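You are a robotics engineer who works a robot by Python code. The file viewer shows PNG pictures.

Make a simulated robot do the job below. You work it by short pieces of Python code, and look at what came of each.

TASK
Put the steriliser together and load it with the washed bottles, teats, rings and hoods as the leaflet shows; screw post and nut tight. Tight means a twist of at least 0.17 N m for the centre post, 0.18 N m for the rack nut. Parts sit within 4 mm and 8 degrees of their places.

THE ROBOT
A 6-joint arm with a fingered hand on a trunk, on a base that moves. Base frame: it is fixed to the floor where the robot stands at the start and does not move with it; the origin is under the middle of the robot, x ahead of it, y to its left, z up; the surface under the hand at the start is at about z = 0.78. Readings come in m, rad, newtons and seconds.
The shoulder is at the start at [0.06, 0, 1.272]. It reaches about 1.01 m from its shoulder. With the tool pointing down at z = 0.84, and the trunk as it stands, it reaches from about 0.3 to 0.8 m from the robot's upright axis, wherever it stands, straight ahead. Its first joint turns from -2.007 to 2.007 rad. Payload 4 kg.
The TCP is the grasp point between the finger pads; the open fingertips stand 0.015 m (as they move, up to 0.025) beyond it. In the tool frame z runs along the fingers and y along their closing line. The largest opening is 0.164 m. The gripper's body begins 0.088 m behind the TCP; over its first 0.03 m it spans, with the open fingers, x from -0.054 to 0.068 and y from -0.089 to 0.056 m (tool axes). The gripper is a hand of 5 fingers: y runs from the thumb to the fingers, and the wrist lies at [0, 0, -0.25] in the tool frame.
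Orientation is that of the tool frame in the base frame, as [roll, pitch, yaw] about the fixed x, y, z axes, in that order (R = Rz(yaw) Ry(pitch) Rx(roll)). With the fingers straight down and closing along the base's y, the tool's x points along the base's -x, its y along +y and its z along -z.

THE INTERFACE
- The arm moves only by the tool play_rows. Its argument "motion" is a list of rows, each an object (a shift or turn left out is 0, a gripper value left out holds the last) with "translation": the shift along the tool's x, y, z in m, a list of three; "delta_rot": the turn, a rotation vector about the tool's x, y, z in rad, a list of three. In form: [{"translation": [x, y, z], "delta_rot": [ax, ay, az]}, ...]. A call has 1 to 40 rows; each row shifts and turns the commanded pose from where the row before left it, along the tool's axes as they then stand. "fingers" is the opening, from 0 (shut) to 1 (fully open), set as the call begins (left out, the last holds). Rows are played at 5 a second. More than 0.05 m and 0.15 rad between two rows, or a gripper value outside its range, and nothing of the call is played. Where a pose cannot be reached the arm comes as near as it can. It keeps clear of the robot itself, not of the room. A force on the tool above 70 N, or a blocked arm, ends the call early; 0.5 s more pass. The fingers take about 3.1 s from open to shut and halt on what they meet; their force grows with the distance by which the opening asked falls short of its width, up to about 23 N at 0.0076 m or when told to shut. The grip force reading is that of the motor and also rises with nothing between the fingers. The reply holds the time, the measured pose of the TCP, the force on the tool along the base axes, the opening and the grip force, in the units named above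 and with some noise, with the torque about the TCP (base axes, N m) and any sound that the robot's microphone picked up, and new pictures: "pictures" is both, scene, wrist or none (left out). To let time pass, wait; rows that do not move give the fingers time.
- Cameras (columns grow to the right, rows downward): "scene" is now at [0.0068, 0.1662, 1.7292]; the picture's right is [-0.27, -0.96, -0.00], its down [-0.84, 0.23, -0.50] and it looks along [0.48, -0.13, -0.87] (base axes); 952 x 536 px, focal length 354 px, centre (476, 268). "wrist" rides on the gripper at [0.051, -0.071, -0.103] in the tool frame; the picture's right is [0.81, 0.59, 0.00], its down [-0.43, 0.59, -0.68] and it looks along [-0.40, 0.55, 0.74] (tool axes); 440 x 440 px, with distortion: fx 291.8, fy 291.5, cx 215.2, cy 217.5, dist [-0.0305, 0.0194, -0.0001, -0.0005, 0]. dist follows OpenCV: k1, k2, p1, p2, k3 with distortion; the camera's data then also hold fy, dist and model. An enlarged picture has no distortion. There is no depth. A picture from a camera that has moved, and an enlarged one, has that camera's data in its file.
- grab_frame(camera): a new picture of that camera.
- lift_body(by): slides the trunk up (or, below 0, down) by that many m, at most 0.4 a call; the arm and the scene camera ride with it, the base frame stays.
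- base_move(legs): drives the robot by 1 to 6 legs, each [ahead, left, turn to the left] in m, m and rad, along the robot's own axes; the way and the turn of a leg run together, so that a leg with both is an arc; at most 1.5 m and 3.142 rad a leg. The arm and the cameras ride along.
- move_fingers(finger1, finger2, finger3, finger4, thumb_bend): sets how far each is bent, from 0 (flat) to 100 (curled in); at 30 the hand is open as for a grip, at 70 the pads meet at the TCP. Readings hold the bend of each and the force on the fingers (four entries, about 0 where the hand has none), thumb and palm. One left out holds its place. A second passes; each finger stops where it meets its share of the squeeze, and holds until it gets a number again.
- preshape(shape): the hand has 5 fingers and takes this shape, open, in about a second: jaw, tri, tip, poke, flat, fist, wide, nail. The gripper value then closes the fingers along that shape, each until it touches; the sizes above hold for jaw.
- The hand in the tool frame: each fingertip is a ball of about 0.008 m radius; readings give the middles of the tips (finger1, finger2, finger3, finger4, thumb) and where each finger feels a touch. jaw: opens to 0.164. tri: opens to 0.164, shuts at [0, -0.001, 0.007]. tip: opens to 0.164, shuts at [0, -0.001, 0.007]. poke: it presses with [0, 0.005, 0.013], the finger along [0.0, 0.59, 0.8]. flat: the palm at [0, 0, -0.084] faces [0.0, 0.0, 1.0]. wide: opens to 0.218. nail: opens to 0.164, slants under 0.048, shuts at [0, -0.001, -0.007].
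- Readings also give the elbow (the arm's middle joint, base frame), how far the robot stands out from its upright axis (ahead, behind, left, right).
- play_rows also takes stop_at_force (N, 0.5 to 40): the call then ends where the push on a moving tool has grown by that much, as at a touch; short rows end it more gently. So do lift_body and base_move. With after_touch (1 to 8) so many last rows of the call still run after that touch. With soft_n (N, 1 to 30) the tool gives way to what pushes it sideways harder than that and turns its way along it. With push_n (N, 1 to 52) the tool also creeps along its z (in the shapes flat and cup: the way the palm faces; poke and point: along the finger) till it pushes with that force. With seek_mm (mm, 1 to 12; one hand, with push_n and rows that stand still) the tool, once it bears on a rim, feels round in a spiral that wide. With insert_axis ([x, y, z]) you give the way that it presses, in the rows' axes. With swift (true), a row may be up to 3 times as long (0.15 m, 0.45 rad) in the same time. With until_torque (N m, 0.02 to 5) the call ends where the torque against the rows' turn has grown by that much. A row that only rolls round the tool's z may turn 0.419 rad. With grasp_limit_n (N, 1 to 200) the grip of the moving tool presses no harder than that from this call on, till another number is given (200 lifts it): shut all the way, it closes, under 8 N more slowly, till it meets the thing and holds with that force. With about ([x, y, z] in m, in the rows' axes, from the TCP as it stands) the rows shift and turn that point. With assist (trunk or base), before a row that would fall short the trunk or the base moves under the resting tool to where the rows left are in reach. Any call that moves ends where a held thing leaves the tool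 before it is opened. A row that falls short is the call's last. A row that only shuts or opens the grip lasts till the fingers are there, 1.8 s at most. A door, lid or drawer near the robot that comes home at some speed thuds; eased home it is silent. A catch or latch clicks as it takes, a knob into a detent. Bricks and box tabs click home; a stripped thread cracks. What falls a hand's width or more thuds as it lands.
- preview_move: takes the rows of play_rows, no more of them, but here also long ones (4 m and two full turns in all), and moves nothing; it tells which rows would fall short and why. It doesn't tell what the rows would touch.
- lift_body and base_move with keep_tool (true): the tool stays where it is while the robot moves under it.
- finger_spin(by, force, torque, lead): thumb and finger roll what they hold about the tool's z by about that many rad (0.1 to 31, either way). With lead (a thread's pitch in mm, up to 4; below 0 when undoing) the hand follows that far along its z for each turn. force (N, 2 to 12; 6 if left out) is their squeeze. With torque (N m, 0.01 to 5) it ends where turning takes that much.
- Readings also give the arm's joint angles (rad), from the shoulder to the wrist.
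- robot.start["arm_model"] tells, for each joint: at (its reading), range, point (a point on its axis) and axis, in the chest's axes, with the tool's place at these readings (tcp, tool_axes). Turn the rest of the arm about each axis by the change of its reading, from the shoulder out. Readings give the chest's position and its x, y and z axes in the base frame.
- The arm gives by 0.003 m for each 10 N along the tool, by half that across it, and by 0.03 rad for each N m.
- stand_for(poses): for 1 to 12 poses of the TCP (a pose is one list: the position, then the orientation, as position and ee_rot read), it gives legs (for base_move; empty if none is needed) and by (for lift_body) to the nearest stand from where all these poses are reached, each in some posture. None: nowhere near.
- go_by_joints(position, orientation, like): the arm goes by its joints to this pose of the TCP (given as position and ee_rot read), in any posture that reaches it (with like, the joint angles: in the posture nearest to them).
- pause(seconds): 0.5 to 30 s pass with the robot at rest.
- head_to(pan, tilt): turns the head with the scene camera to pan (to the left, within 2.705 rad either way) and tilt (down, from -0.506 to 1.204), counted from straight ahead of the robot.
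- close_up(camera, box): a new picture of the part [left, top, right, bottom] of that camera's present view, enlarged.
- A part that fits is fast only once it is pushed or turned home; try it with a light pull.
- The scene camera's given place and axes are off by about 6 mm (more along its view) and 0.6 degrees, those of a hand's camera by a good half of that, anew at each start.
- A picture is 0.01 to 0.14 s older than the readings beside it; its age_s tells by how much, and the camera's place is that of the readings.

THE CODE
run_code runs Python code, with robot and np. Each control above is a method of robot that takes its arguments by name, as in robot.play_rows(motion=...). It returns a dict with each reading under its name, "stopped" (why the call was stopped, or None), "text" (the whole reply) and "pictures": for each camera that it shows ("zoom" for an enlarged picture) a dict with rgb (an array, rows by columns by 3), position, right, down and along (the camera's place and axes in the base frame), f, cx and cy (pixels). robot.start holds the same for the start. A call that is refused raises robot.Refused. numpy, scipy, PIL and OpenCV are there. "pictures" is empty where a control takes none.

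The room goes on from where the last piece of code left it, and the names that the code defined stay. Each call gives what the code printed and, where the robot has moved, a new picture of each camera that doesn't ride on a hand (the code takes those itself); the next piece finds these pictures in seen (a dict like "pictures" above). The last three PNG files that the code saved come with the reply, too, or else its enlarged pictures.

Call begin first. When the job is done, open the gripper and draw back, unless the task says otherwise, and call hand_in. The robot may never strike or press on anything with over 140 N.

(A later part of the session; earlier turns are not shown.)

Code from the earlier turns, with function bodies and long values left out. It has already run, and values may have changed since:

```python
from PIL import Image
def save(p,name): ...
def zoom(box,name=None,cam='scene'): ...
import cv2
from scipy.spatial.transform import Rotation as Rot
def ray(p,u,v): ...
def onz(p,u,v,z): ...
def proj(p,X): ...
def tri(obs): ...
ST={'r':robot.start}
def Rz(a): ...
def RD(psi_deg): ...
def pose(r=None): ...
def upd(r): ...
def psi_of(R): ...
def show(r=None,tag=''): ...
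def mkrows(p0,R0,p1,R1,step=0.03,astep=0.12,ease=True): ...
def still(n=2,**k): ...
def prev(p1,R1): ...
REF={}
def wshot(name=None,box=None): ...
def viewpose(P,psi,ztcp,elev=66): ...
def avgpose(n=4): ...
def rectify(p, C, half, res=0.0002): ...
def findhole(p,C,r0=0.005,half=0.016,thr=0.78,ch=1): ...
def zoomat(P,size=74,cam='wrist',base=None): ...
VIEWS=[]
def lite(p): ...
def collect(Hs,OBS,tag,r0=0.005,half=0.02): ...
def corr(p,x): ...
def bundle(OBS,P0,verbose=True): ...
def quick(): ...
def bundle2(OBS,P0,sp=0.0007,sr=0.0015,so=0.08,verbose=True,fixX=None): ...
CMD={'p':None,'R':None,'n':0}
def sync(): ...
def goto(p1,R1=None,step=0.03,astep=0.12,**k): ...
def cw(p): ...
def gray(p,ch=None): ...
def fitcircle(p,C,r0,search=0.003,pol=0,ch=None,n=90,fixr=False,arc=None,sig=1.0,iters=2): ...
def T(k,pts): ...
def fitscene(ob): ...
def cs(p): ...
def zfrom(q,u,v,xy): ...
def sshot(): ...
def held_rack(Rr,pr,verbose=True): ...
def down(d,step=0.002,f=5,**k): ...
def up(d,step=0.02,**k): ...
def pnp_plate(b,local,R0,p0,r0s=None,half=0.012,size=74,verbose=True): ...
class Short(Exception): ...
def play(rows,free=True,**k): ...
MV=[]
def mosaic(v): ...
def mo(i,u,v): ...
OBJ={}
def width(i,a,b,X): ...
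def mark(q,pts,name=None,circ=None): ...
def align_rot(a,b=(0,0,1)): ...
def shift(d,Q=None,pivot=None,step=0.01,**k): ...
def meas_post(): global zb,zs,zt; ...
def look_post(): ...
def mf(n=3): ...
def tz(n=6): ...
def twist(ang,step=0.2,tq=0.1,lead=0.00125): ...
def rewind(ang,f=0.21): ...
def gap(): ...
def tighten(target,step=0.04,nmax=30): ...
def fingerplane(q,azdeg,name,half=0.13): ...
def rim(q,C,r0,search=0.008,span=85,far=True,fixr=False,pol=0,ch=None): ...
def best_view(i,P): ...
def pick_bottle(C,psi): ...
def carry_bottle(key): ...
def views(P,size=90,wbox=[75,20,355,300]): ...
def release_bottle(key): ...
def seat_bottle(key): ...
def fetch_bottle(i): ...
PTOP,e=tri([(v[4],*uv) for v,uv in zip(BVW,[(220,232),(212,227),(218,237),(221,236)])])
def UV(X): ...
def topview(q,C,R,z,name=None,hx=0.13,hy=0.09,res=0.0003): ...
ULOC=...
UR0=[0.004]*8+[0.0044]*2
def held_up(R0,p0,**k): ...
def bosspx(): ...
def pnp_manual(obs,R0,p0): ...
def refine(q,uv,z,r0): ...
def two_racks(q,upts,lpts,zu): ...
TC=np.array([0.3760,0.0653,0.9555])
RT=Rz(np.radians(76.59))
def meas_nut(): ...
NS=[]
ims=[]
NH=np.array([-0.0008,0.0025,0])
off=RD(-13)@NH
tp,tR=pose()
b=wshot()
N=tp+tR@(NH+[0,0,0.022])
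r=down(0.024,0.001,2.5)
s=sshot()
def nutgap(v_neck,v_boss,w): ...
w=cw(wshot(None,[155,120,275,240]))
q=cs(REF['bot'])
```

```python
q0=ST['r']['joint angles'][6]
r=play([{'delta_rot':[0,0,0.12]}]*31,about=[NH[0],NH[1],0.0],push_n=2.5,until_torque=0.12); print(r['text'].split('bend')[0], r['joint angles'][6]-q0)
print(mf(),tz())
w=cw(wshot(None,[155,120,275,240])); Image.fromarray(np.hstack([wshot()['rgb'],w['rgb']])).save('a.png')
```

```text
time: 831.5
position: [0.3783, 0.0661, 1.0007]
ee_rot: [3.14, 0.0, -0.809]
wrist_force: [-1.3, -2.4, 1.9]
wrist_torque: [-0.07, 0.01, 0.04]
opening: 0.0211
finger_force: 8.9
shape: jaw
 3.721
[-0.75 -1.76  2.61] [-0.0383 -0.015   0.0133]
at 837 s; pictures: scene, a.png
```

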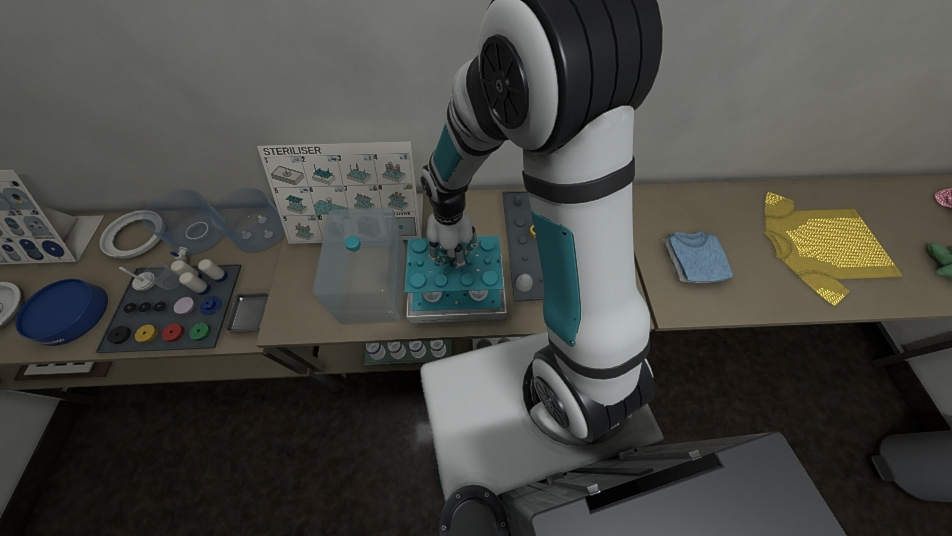

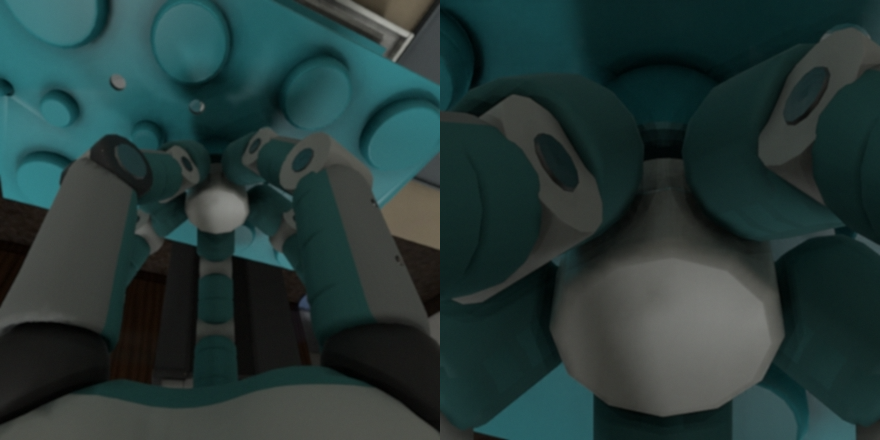

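```python
still(2,fingers=0.245); still(1); psi=psi_of(CMD['R']); goto([PTOP[0],PTOP[1],1.003],psi,step=0.003)
n=15; ang=np.radians(80-(psi-360 if psi>90 else psi)); print(ang); play([{'delta_rot':[0,0,-ang/n]}]*n); still(1); show()
save(wshot(None,[155,120,275,240]),'b.png')
for i in range(4):
    if i: rewind(5.5,0.245)
    still(3,fingers=0,grasp_limit_n=10); still(2)
    r=twist(5.5,0.15); print(mf(),tz())
    if r['stopped']: break
Image.fromarray(np.hstack([wshot()['rgb'],wshot(None,[155,120,275,240])['rgb']])).save('a.png')
```

```text
5.346856055185256
 t 843.1 p [0.3756 0.0646 1.003 ] psi 80.1 z [ 0.0026 -0.0004 -1.    ] F [0.2, -0.2, 0.5] T [0.0, 0.01, 0.01] op 0.0408 ff 0.1 [0.1, 0.0, 0.1, 0.0, 0.0, 0.0]
turned 5.49 F [-2.5, 0.4, -0.2] T [-0.02, 0.01, 0.03] p [0.3756, 0.0649, 1.0025] None
[-1.53 -0.15 -0.39] [-0.0283  0.0383  0.0283]
turned 5.50 F [1.9, 2.1, -0.3] T [0.01, 0.0, 0.06] p [0.3761, 0.0652, 1.0026] None
[ 1.64  1.33 -0.28] [ 0.0233 -0.0067  0.0133]
STOPPED: stopped in row 32: the torque grew by the amount asked; the commanded pose is now the measured one
turned 4.61 F [-0.4, -2.0, 0.2] T [0.02, 0.05, 0.1] p [0.3745, 0.0643, 1.0014] None
[-0.12 -1.83 -0.24] [-0.0167  0.025   0.135 ]
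at 896 s; pictures: scene, b.png, a.png
```

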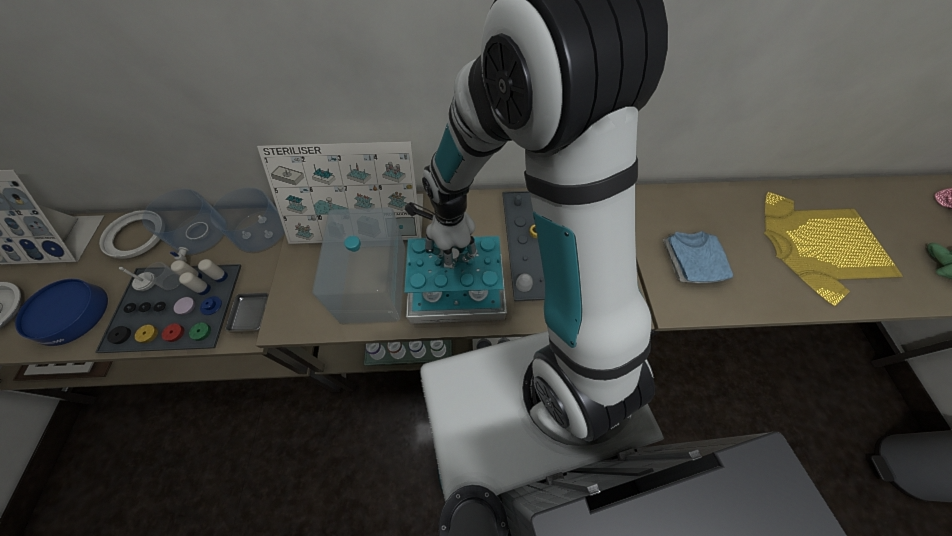

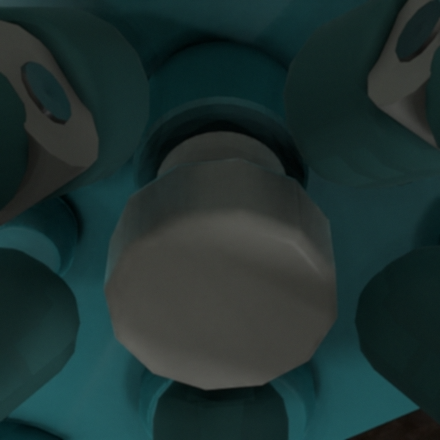

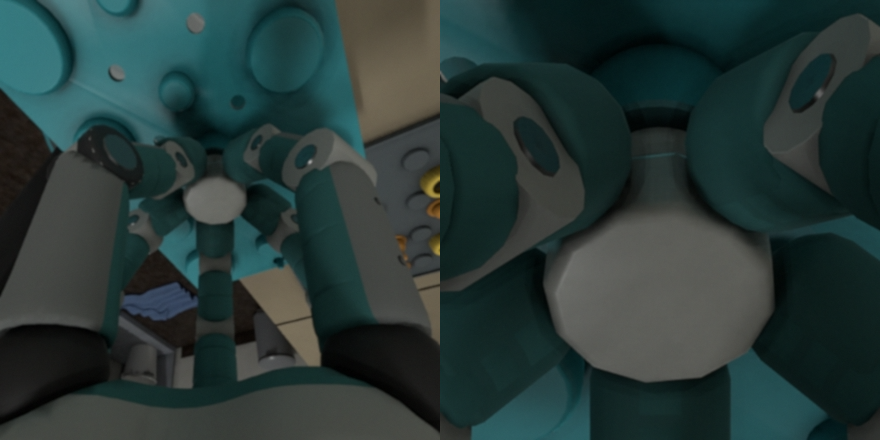

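```python
rewind(2.5,0.245); shift([0,0,-0.001]); print('zero',tz(8)); still(3,fingers=0,grasp_limit_n=18); still(4); print('grip',tz(8),mf())
tighten(0.25,0.04,25); print(tz(12))
still(2,fingers=0.26); still(1); sync(); 
Image.fromarray(np.hstack([wshot()['rgb'],wshot(None,[155,120,275,240])['rgb']])).save('a.png')
goto([PTOP[0],PTOP[1],1.09],psi_of(CMD['R']),step=0.012); b=wshot('b.png'); pnp_plate(b,ULOC[:8],RT,TC,UR0)
```

```text
zero [ 0.005  -0.      0.0112]
grip [-0.0488 -0.0063  0.0413] [-0.49 -2.17  0.15]
0.047 [-0.01  -0.024  0.096] [0.2, -1.6, 0.1] None
0.082 [-0.026 -0.     0.15 ] [0.7, -2.7, 0.0] None
0.125 [-0.022 -0.044  0.168] [1.0, -1.5, -0.9] None
0.153 [-0.05 -0.04  0.16] [-0.4, -2.0, -0.5] None
0.197 [-0.034 -0.03   0.176] [0.2, -1.6, 0.5] None
0.239 [-0.036 -0.008  0.164] [1.5, -1.7, -0.5] None
0.281 [-0.068 -0.008  0.196] [1.2, -3.8, 0.2] None
0.323 [-0.046  0.008  0.192] [0.7, -1.9, -0.1] None
0.361 [-0.04   0.016  0.202] [1.1, -1.5, -0.4] None
0.385 [-0.068  0.014  0.216] [1.5, -3.6, 0.3] None
0.432 [-0.03  -0.032  0.218] [0.8, -0.9, 0.3] None
0.467 [-0.05  -0.004  0.238] [1.7, -2.0, 0.9] None
0.508 [-0.048  0.     0.232] [1.2, -1.9, 0.4] None
0.560 [-0.026 -0.022  0.256] [2.2, -1.4, -0.6] None
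[-0.0267 -0.0217  0.2392]
6 p [0.3747 0.0656 0.955 ] yaw 76.33335939200434 n [0.0023 0.0024 1.    ] rms 0.03486725802319731
at 960 s; pictures: scene, a.png, b.png
```

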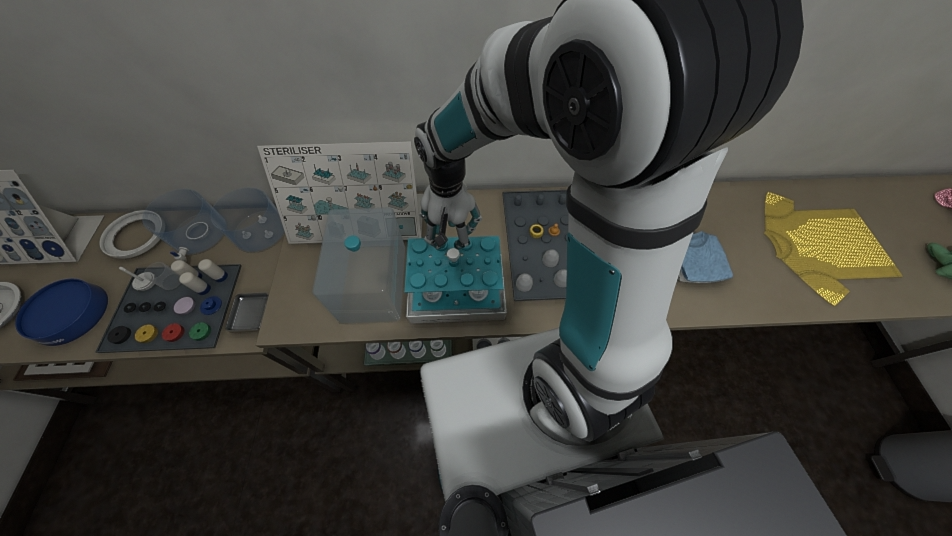

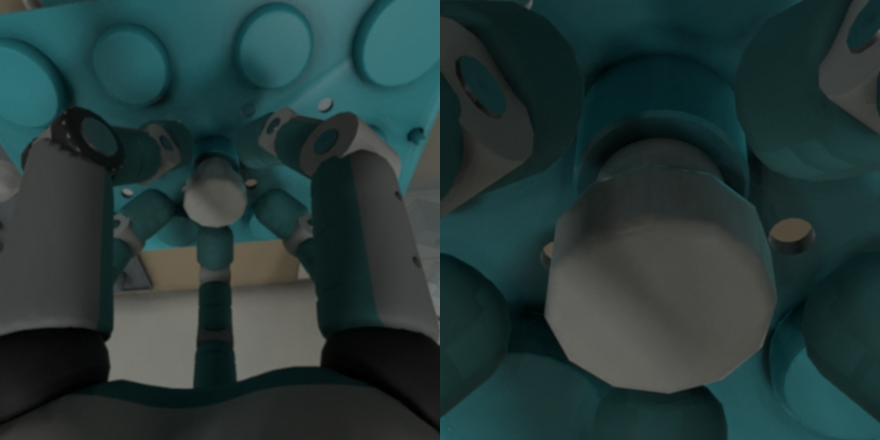

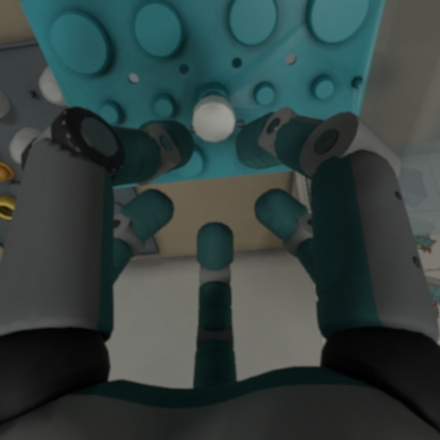

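```python
TC=np.array([0.3757,0.0653,0.9553]); RT=Rz(np.radians(76.4))
ORG=[1,0,-1.0]
def hover(P,z,psi,f=None,zsafe=1.07):
    p=CMD['p']
    if np.linalg.norm(p[:2]-np.array(P[:2]))>0.03:
        if p[2]<zsafe-0.002: goto([p[0],p[1],zsafe],step=0.025)
        mid=(p[:2]+np.array(P[:2]))/2
        goto([P[0],P[1],zsafe],psi,**({} if f is None else dict(fingers=f)))
    goto([P[0],P[1],z],psi,step=0.02,**({} if f is None else dict(fingers=f))); still(2)
T1=OBJ['T1']
TVw=[]
for psi in (-140,-50):
    hover(T1,0.87,psi,0.17); b=wshot(); q=cw(zoomat(np.r_[T1[:2],0.80],110,base=b)); TVw.append(q)
    print(rim(q,np.r_[T1[:2],0.787],0.018,0.004,span=100,far=False,pol=-1,ch=ORG))
s=sshot(); q=cs(zoomat(T1,60,'scene',s))
Image.fromarray(np.hstack([b['rgb']]+[mark(q_,[T1],None,[(np.r_[T1[:2],0.787],0.018)]) for q_ in TVw])).save('a.png')
def sideview(q,C,name,hw=0.03,z0=0.78,z1=0.84,res=0.0001):
    d=np.array(C)-q['position']; d[2]=0; d/=np.linalg.norm(d); e=np.array([d[1],-d[0],0])
    a=np.arange(-hw,hw,res); zz=np.arange(z1,z0,-res)
    P=np.r_[C[:2],0]+a[None,:,None]*e+zz[:,None,None]*np.array([0,0,1.]); uv=proj(q,P.reshape(-1,3)).reshape(len(zz),len(a),2).astype(np.float32)
    im=np.clip(cv2.remap(q['rgb'],uv[...,0],uv[...,1],cv2.INTER_CUBIC)*1.5,0,255).astype(np.uint8)
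    for x in np.arange(-hw,hw,0.01): X=int((x+hw)/res); cv2.line(im,(X,0),(X,len(zz)),(255,255,0),1)
    for z in np.arange(z0,z1,0.01): Y=int((z1-z)/res); cv2.line(im,(0,Y),(len(a),Y),(255,255,0),1); cv2.putText(im,'%.3f'%z,(2,Y-2),0,0.4,(255,0,0),1)
    if name: Image.fromarray(im).save(name)
    return im
Image.fromarray(np.hstack([sideview(best_view(0,OBJ['T4']),OBJ['T4'],None),sideview(cw(MV[3][2][2]),OBJ['T1'],None)])).save('b.png')
```

```text
(array([ 0.505 , -0.2931,  0.787 ]), np.float64(0.018134162052842993), np.float64(0.9888888888888889))
(array([ 0.5049, -0.2911,  0.787 ]), np.float64(0.018149637767975683), np.float64(0.7666666666666667))
at 972 s; pictures: scene, a.png, b.png
```

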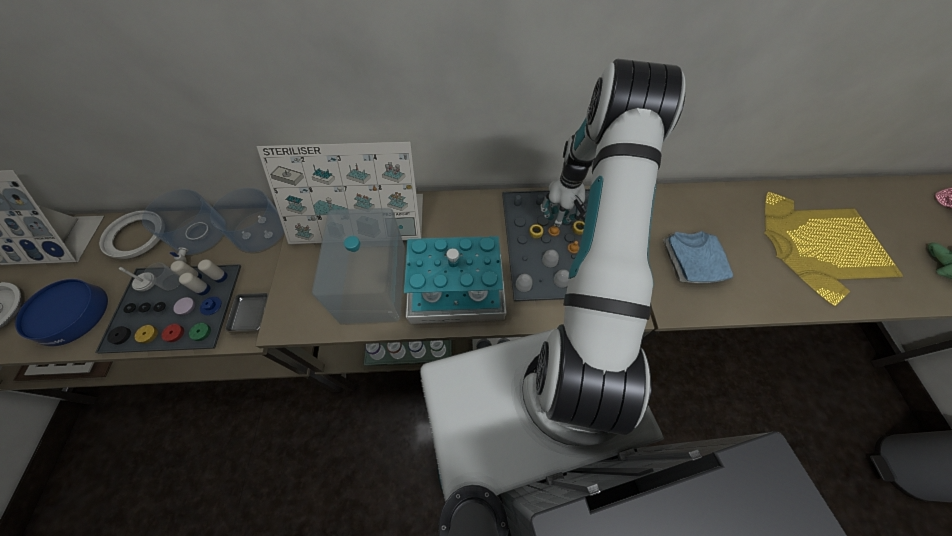

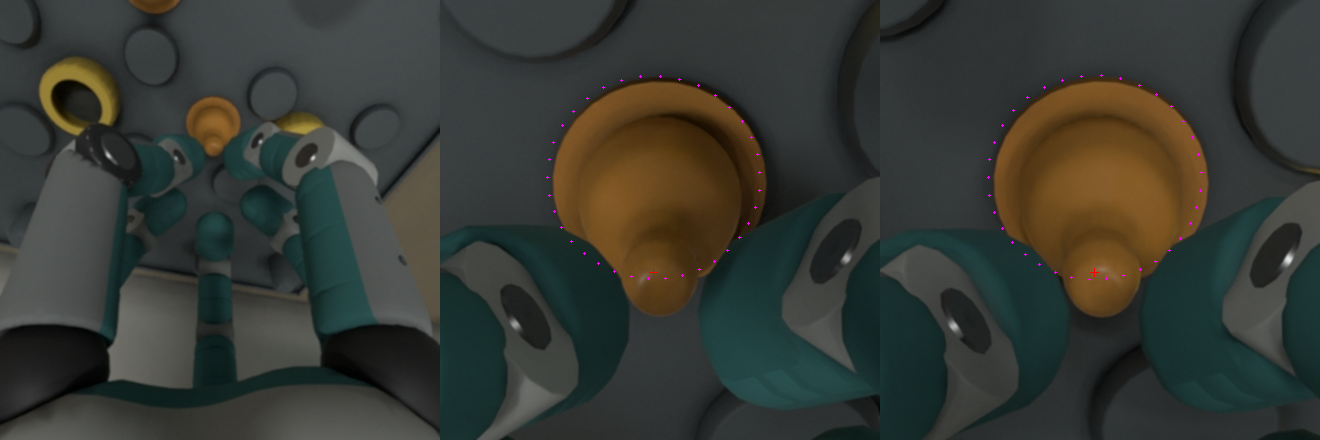

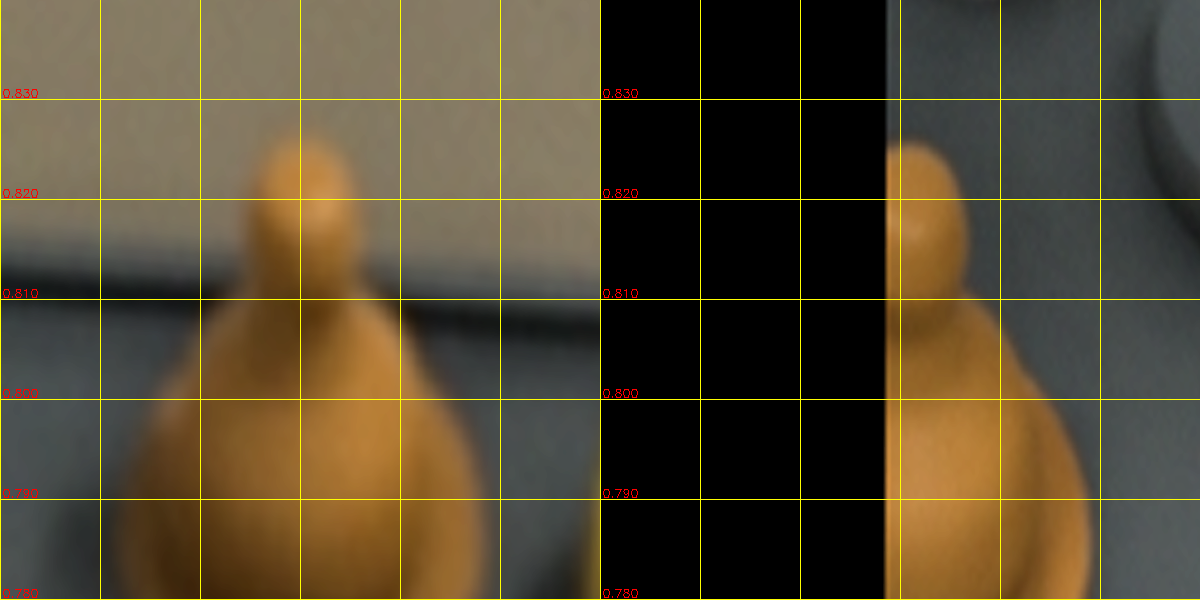

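```python
def flange_in_hand(zt,arc=100):
    tp,tR=pose(); b=wshot(); P=tp+tR@np.array([0,0,zt]); q=cw(zoomat(P,130,base=b))
    f=rim(q,P,0.0181,0.004,span=arc,far=False,pol=-1,ch=ORG)
    return b,q,f,(None if f is None else tR.T@(f[0]-tp))
def pick_teat(P,psi):
    goto([P[0],P[1],0.84],psi,step=0.01); r=goto([P[0],P[1],0.822],psi,step=0.004,stop_at_force=2); show()
    if r['stopped']: raise Short()
    b0=wshot(None,[145,100,285,240])
    still(4,fingers=0,grasp_limit_n=5); r=still(4); show(); print(r['fingertips']); b1=wshot(None,[145,100,285,240])
    up(0.02,0.005); up(0.02); still(2); show(); b2=wshot(None,[145,100,285,240])
    Image.fromarray(np.hstack([b0['rgb'],b1['rgb'],b2['rgb'],wshot()['rgb']])).save('a.png')
pick_teat([0.5047,-0.2917],-50)
print(flange_in_hand(0.035)[2:])
```

```text
t 974.7 p [ 0.5047 -0.2902  0.8228] psi -49.9 z [-0.0007  0.0033 -1.    ] F [0.0, 0.4, 0.0] T [-0.01, 0.01, -0.04] op 0.0275 ff 0.1 [0.0, 0.0, 0.1, 0.0, 0.0, 0.0]
 t 977.3 p [ 0.5046 -0.2903  0.8229] psi -49.9 z [-0.0007  0.0033 -1.    ] F [-0.1, -0.8, 0.0] T [0.0, 0.03, 0.0] op 0.0058 ff 5.2 [5.6, 5.4, 5.0, 6.6, 5.2, 0.1]
[[0.0101, -0.0033, 0.0071], [0.0073, 0.0087, 0.0066], [-0.0073, 0.0099, 0.0072], [-0.0113, -0.0034, 0.007], [0.0, -0.0112, 0.0061]]
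 t 980.4 p [ 0.5051 -0.2914  0.861 ] psi -49.9 z [-0.0007  0.0033 -1.    ] F [0.6, 0.1, -0.2] T [0.02, 0.02, 0.03] op 0.0058 ff 5.4 [5.7, 5.4, 5.2, 6.6, 5.4, 0.0]
((array([ 0.5072, -0.2906,  0.826 ]), np.float64(0.0180407563051165), np.float64(0.7444444444444445)), array([-0.0008,  0.002 ,  0.035 ]))
at 980 s; pictures: scene, a.png
```

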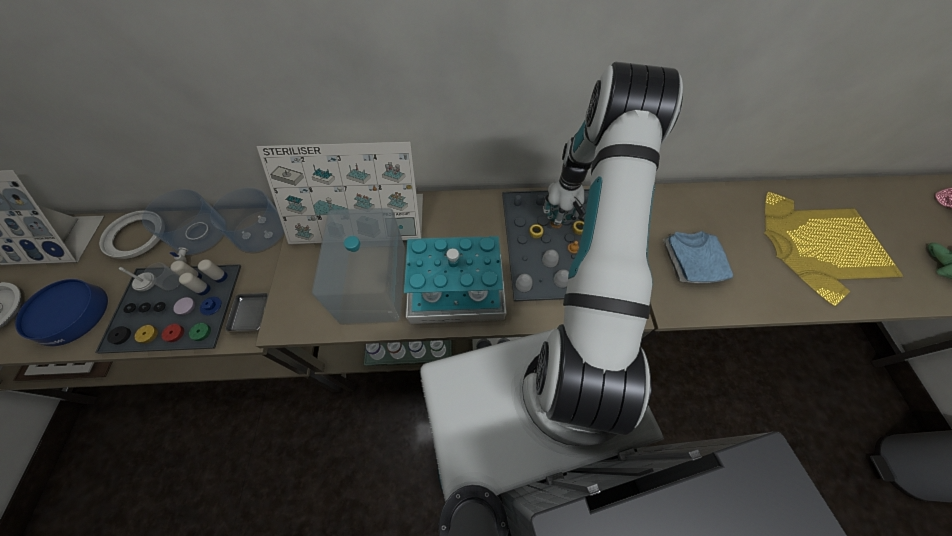

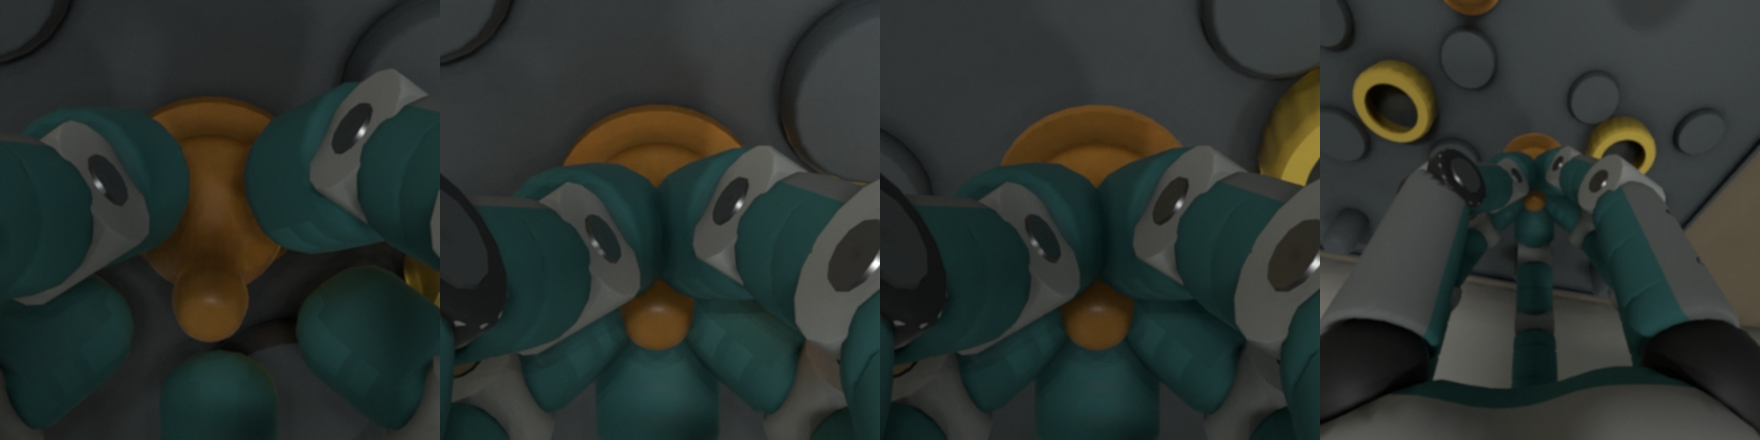

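```python
def plate_now(b):
    # translation-only fit of the upper rack in this picture
    ob=[]
    for X in ULOC[:8]:
        P=TC+RT@X; z=zoomat(P,74,base=b)
        if z is None: continue
        z=cw(z); f=fitcircle(z,P,0.004,0.0028,pol=0,ch=[-1,1,0.0],iters=3,sig=1.5)
        if f is None or f[2]<0.6 or abs(f[1]-0.004)>0.0003: continue
        ob.append(f[0]-P)
    if not ob: return None
    ob=np.array(ob); return np.median(ob,0),len(ob)
def seat(a,b): return TC+RT@np.array([a,b,0])
def align_over(S,H,psi,z,zt=None):
    # H: held part's centre in the tool frame
    off=RD(psi)@np.array([H[0],H[1],0]); hover(S-off,z,psi)
    b=wshot(); r=plate_now(b); tp,tR=pose(); N=tp+tR@np.array(H)
    d=np.zeros(3) if r is None else r[0]*(0.8 if r[1]>1 else 0.5)
    err=(S+d-N)*[1,1,0]; print('plate',r,'err',err)
    if np.linalg.norm(err)>0.005: raise Short()
    return b,err,N,S+d
S=seat(0.040,0); b,err,N,Sn=align_over(S,[-0.0005,0.0012,0.0345],-49.6,1.025)
q=cw(zoomat(S+[0,0,0.015],130,base=b)); s=sshot(); qs=cs(zoomat(S+[0,0,0.02],60,'scene',s))
Image.fromarray(np.hstack([b['rgb'],mark(q,[Sn],None,[(Sn,0.009),(N,0.018)])])).save('a.png'); mark(qs,[S],'b.png',[(S,0.009),(N,0.018)]);
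```

```text
plate (array([ 0.0012, -0.0007,  0.    ]), 5) err [ 0.0003 -0.     -0.    ]
at 989 s; pictures: scene, a.png, b.png
```

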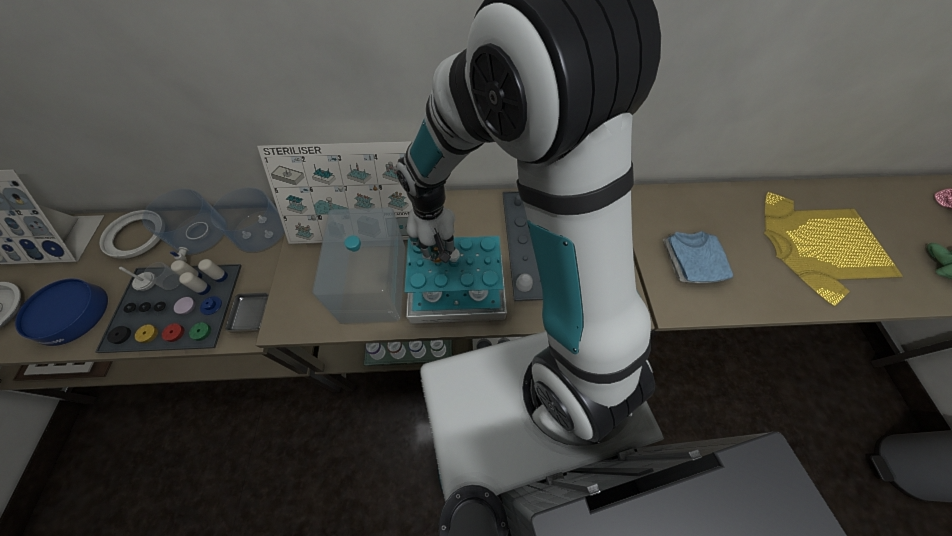

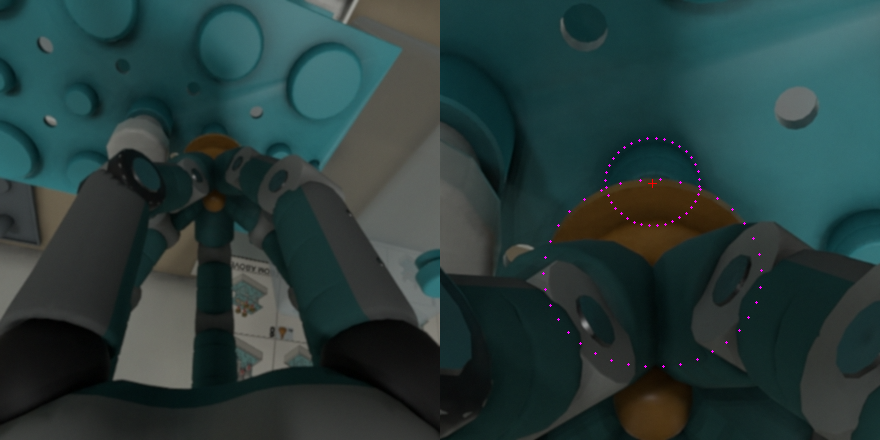

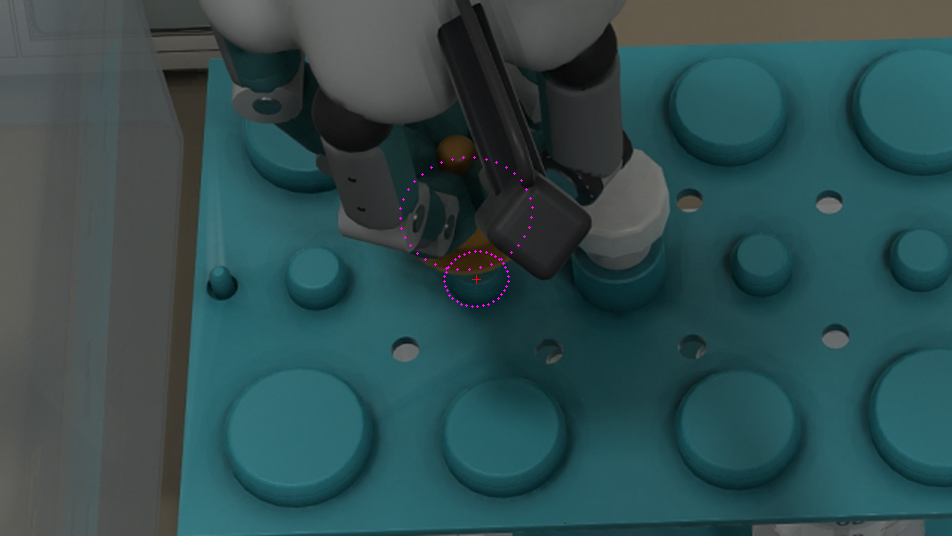

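```python
def set_teat(S,err,psi):
    shift(err+[0,0,-0.015],step=0.005); r=down(CMD['p'][2]-0.988,0.001,1.8); show(); z=pose()[0][2]
    i0=wshot(None,[145,100,285,240])
    if z>0.9955: save(i0,'a.png'); raise Short()
    still(3,fingers=0.10); still(1); i1=wshot(None,[145,100,285,240])
    up(0.02,0.004); up(0.025,0.01,fingers=0.2); still(2)
    b=wshot(); r=plate_now(b); d=0 if r is None else r[0]; q=cw(zoomat(S+[0,0,0.012],110,base=b))
    f=rim(q,S+[0,0,0.001],0.0181,0.004,span=100,far=False,pol=-1,ch=ORG); print('teat off',f[0]-S-d,f[1:],r)
    Image.fromarray(np.hstack([i0['rgb'],i1['rgb'],mark(q,[S+d+[0,0,0.032]],None,[(S+d+[0,0,0.001],0.0181)]),b['rgb']])).save('c.png')
set_teat(S,err,-49.6)
```

```text
STOPPED: stopped in row 20: the force on the tool changed by as much as was asked; the commanded pose now lies on the row's line, as far along as the tool got
 t 995.4 p [0.3847 0.1034 0.9914] psi -49.4 z [ 0.0019  0.0003 -1.    ] F [1.0, 0.3, 2.4] T [-0.03, -0.02, 0.01] op 0.0056 ff 5.0 [5.1, 5.5, 4.9, 6.8, 5.1, 0.0]
teat off [-0.0003  0.0004  0.001 ] (np.float64(0.017963666506507405), np.float64(0.6666666666666666)) (array([0.    , 0.0002, 0.    ]), 5)
at 1001 s; pictures: scene, c.png
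```

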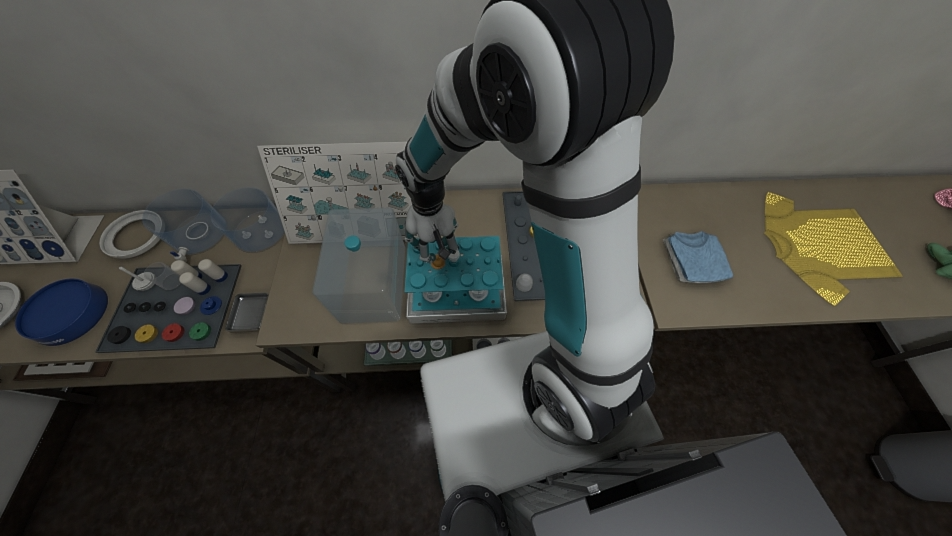

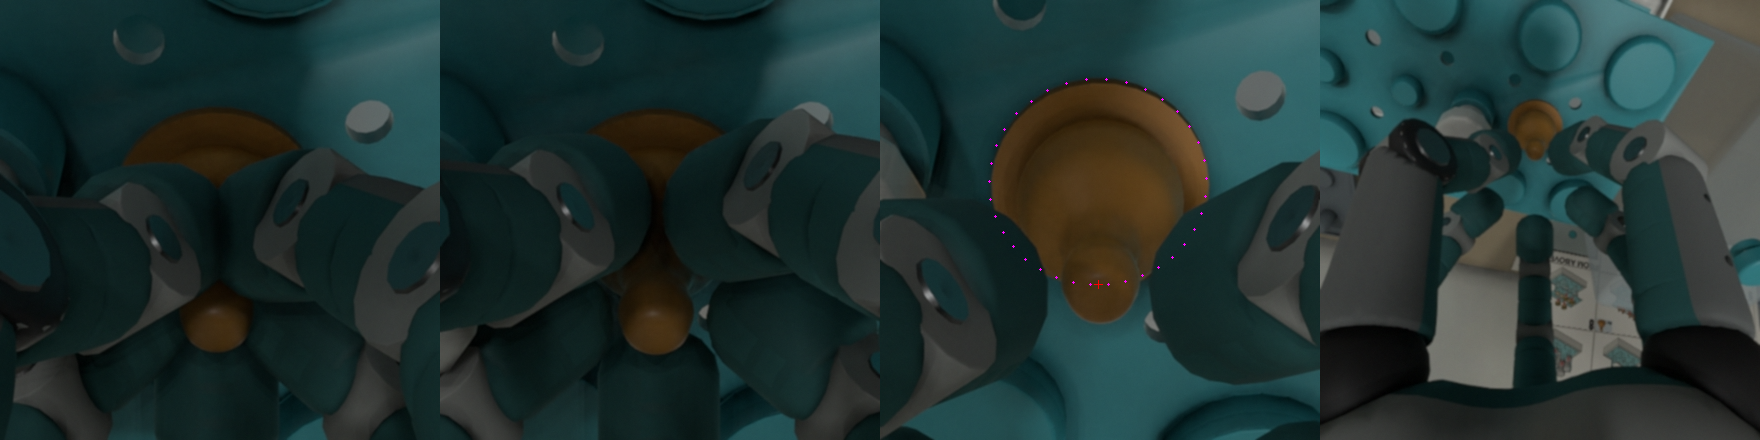

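```python
def fetch_teat(P,psi):
    hover(P,0.87,psi,0.17); b=wshot(); q=cw(zoomat(np.r_[P[:2],0.80],110,base=b))
    f=rim(q,np.r_[P[:2],0.787],0.0181,0.004,span=100,far=False,pol=-1,ch=ORG); print('teat',f)
    C=np.array(P[:2])
    if f is not None and f[2]>0.5 and np.linalg.norm(f[0][:2]-C)<0.004: C=0.3*C+0.7*f[0][:2]
    else: raise Short()
    pick_teat(C,psi)
    _,_,f,H=flange_in_hand(0.0342); print('in hand',f,H)
    if f is None or f[2]<0.4 or np.linalg.norm(H[:2])>0.004: raise Short()
    return np.array([H[0]*0.8,H[1]*0.8,0.0345])
def teat_over(a,H,psi):
    S=seat(a,0); b,err,N,Sn=align_over(S,H,psi,1.025)
    q=cw(zoomat(S+[0,0,0.015],130,base=b))
    Image.fromarray(np.hstack([b['rgb'],mark(q,[Sn],None,[(Sn,0.009),(N,0.018)])])).save('b.png'); return S,err
H=fetch_teat(OBJ['T2'],-85.6); S,err=teat_over(-0.040,H,-85.6)
```

```text
teat (array([ 0.4269, -0.3275,  0.787 ]), np.float64(0.01810622258387145), np.float64(0.7888888888888889))
 t 1012.6 p [ 0.4256 -0.3271  0.8243] psi -85.6 z [ 0.0027 -0.0008 -1.    ] F [-0.5, -0.1, 0.5] T [0.01, 0.0, -0.01] op 0.0279 ff 0.1 [0.0, 0.1, 0.0, 0.1, 0.1, 0.1]
 t 1015.4 p [ 0.4256 -0.3272  0.8246] psi -85.6 z [ 0.0047 -0.0006 -1.    ] F [0.6, 0.6, 2.9] T [-0.03, 0.01, 0.03] op 0.0018 ff 3.1 [3.8, 5.1, 4.5, 5.4, 7.1, 0.1]
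[[0.0117, -0.0028, 0.007], [0.0089, 0.0104, 0.0069], [-0.0069, 0.0103, 0.0069], [-0.0099, -0.0039, 0.0079], [-0.0005, -0.0093, 0.0086]]
 t 1018.4 p [ 0.426  -0.3266  0.8623] psi -85.6 z [ 0.0027 -0.0008 -1.    ] F [-0.6, -0.7, 0.1] T [-0.05, 0.01, 0.03] op 0.0016 ff 3.4 [3.9, 5.1, 4.3, 5.4, 7.0, 0.0]
in hand (array([ 0.4242, -0.324 ,  0.8281]), np.float64(0.01757597166393097), np.float64(0.7333333333333333)) [ 0.0028 -0.0017  0.0342]
plate (array([0.0007, 0.0004, 0.    ]), 5) err [ 0.0006  0.0019 -0.    ]
at 1027 s; pictures: scene, a.png, b.png
```

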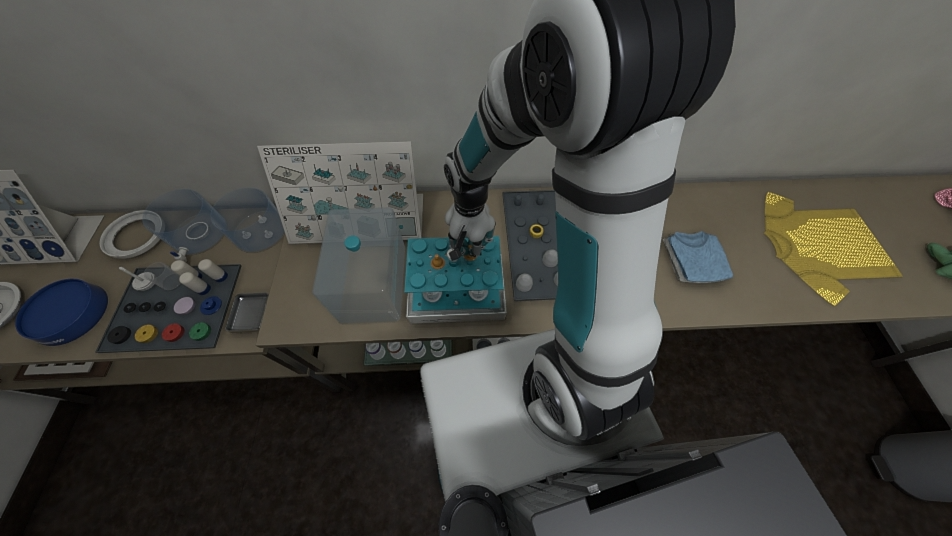

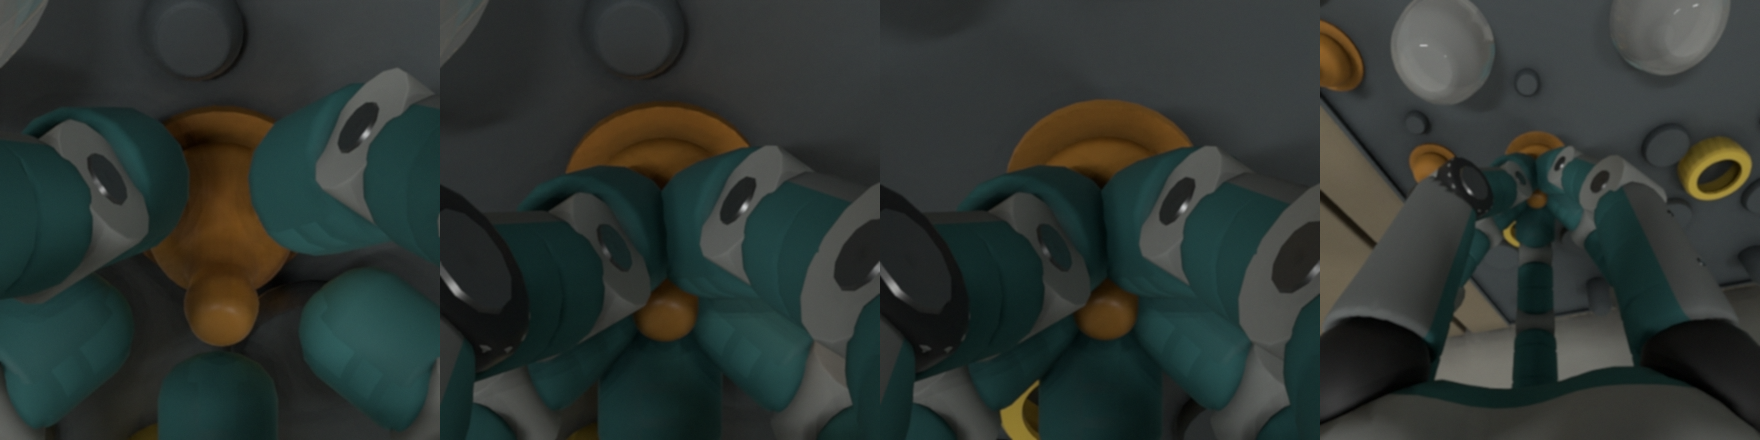

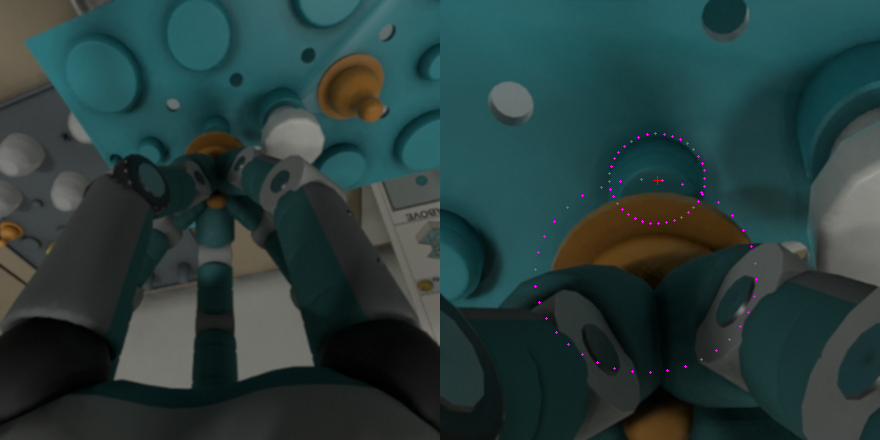

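```python
cps=[];cRs=[]
for v in VIEWS:
    tp,tR=pose(v['r']); b_=v['b']; cps.append(tR.T@(b_['position']-tp)); cRs.append(tR.T@np.stack([b_['right'],b_['down'],b_['along']],1))
print(np.mean(cps,0),np.std(cps,0)); CR=Rot.from_matrix(cRs).mean().as_matrix(); print(CR)
CP=(np.mean(cps,0)+np.array([0.0512,-0.0705,-0.103]))/2
def pose_pic(b):
    M=np.stack([b['right'],b['down'],b['along']],1); R=Rot.from_matrix(M@CR.T).as_matrix(); return np.array(b['position'])-R@CP,R
def flange_in_hand(zt,arc=100):
    b=wshot(); tp,tR=pose_pic(b); P=tp+tR@np.array([0,0,zt]); z=zoomat(P,130,base=b); tp,tR=pose_pic(z); P=tp+tR@np.array([0,0,zt]); q=cw(z)
    f=rim(q,P,0.0181,0.004,span=arc,far=False,pol=-1,ch=ORG)
    return b,q,f,(None if f is None else tR.T@(f[0]-tp))
def align_over(S,H,psi,z,zt=None):
    off=RD(psi)@np.array([H[0],H[1],0]); hover(S-off,z,psi)
    b=wshot(); r=plate_now(b); tp,tR=pose_pic(b); N=tp+tR@np.array(H)
    d=np.zeros(3) if r is None else r[0]*(0.9 if r[1]>1 else 0.5)
    err=(S+d-N)*[1,1,0]; print('plate',r,'err',err,'reading-pic',pose()[0]-tp)
    if np.linalg.norm(err)>0.005: raise Short()
    return b,err,N,S+d
for zt in (0.0345,0.036,0.0375): print(flange_in_hand(zt)[2:])
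H=flange_in_hand(0.036)[3]
S,err=teat_over(-0.040,H,-85.6)
```

```text
[ 0.0514 -0.0709 -0.1045] [0.0009 0.0008 0.0007]
[[ 0.8089 -0.4328 -0.3979]
 [ 0.5879  0.5953  0.5477]
 [-0.0001 -0.677   0.736 ]]
((array([0.3683, 0.0256, 0.9912]), np.float64(0.01732382644582149), np.float64(0.7666666666666667)), array([ 0.0021, -0.0005,  0.0345]))
((array([0.369 , 0.0251, 0.9897]), np.float64(0.017493927278432738), np.float64(0.7333333333333333)), array([0.0015, 0.0002, 0.036 ]))
((array([0.3698, 0.0246, 0.9882]), np.float64(0.017641324600459952), np.float64(0.7888888888888889)), array([0.001 , 0.0009, 0.0375]))
plate (array([0.0028, 0.    , 0.    ]), 5) err [ 0.0006  0.0006 -0.    ] reading-pic [-0.0018 -0.0008 -0.0011]
at 1028 s; pictures: scene, b.png
```

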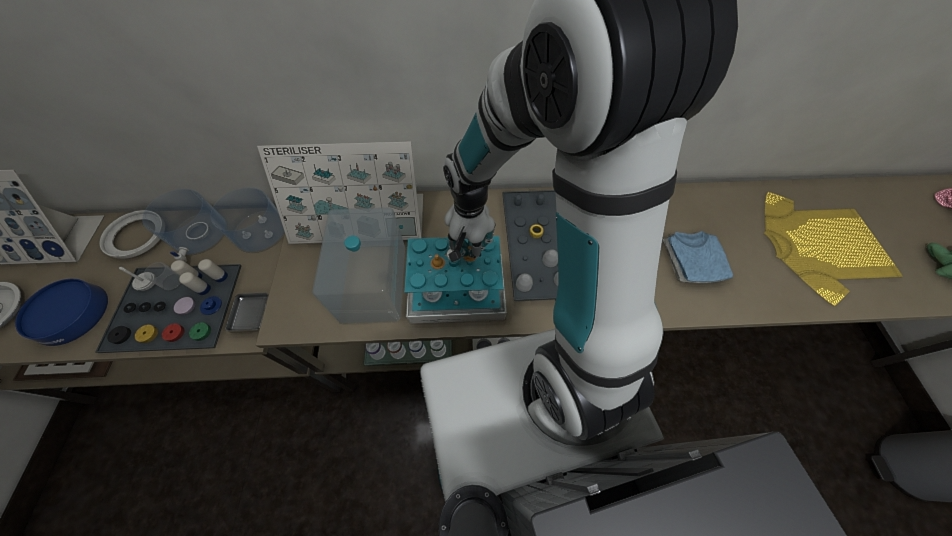

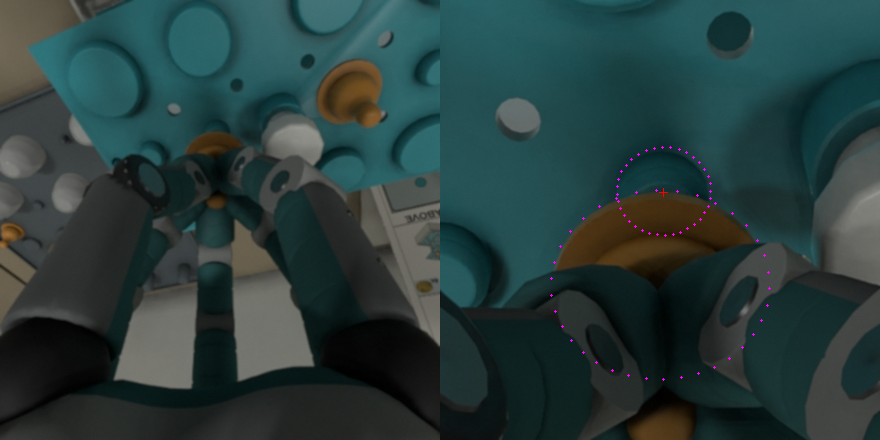

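```python
def set_teat(S,err,psi):
    shift(err+[0,0,-0.015],step=0.005); r=down(CMD['p'][2]-0.988,0.001,1.8); show(); z=pose()[0][2]
    i0=wshot(None,[145,100,285,240])
    if z>0.997: save(i0,'a.png'); raise Short()
    still(3,fingers=0.10); still(1); i1=wshot(None,[145,100,285,240])
    up(0.02,0.004); up(0.025,0.01,fingers=0.2); still(2)
    b=wshot(); r=plate_now(b); d=0 if r is None else r[0]; q=cw(zoomat(S+[0,0,0.012],110,base=b))
    f=rim(q,S+[0,0,0.001],0.0181,0.004,span=100,far=False,pol=-1,ch=ORG); print('teat off',f[0]-S-d,f[1:],r)
    Image.fromarray(np.hstack([i0['rgb'],i1['rgb'],mark(q,[S+d+[0,0,0.032]],None,[(S+d+[0,0,0.001],0.0181)]),b['rgb']])).save('c.png')
def pick_teat(P,psi):
    goto([P[0],P[1],0.84],psi,step=0.01); r=goto([P[0],P[1],0.821],psi,step=0.004,stop_at_force=2); show()
    if r['stopped']: raise Short()
    b0=wshot(None,[145,100,285,240])
    still(4,fingers=0,grasp_limit_n=5); r=still(4); show(); b1=wshot(None,[145,100,285,240])
    up(0.02,0.005); up(0.02); still(2); show(); b2=wshot(None,[145,100,285,240])
    Image.fromarray(np.hstack([b0['rgb'],b1['rgb'],b2['rgb'],wshot()['rgb']])).save('a.png')
set_teat(S,err,-85.6)
H=fetch_teat(OBJ['T3'],-49.6); S,err=teat_over(0.085,H,-49.6)
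```

```text
STOPPED: stopped in row 17: the force on the tool changed by as much as was asked; the commanded pose now lies on the row's line, as far along as the tool got
 t 1033.4 p [0.3668 0.0249 0.9951] psi -85.6 z [ 0.0028 -0.0028 -1.    ] F [-1.2, 0.4, 0.6] T [0.03, 0.0, 0.0] op 0.0025 ff 3.7 [4.8, 5.6, 5.0, 5.6, 8.3, 0.1]
teat off [0.0012 0.     0.001 ] (np.float64(0.018058048756785825), np.float64(0.6555555555555556)) (array([0.0004, 0.0009, 0.    ]), 5)
teat (array([ 0.412 , -0.4024,  0.787 ]), np.float64(0.018148247190905853), np.float64(0.9444444444444444))
 t 1050.9 p [ 0.411  -0.4022  0.8198] psi -49.5 z [-0.005   0.0049 -1.    ] F [-0.5, 0.4, -0.4] T [0.02, 0.02, 0.01] op 0.028 ff 0.1 [0.1, 0.0, 0.1, 0.0, 0.1, 0.0]
 t 1053.4 p [ 0.411  -0.4021  0.8198] psi -49.5 z [-0.005   0.0049 -1.    ] F [-0.2, -0.5, -0.2] T [-0.03, -0.03, 0.04] op 0.0058 ff 5.4 [4.2, 6.0, 4.9, 5.3, 5.6, 0.0]
 t 1056.4 p [ 0.4115 -0.4007  0.8596] psi -49.7 z [-0.0033  0.0064 -1.    ] F [0.0, 1.5, -1.1] T [-0.01, 0.02, -0.03] op 0.0058 ff 5.2 [4.0, 6.1, 4.9, 5.8, 5.5, 0.0]
in hand (array([ 0.4111, -0.4005,  0.8258]), np.float64(0.01806388068109993), np.float64(0.6555555555555556)) [0.0003 0.0007 0.0342]
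plate (array([ 0.0003, -0.0005,  0.    ]), 5) err [-0.0016  0.001  -0.    ] reading-pic [-0.0011  0.0005 -0.0013]
at 1066 s; pictures: scene, c.png, a.png, b.png
```

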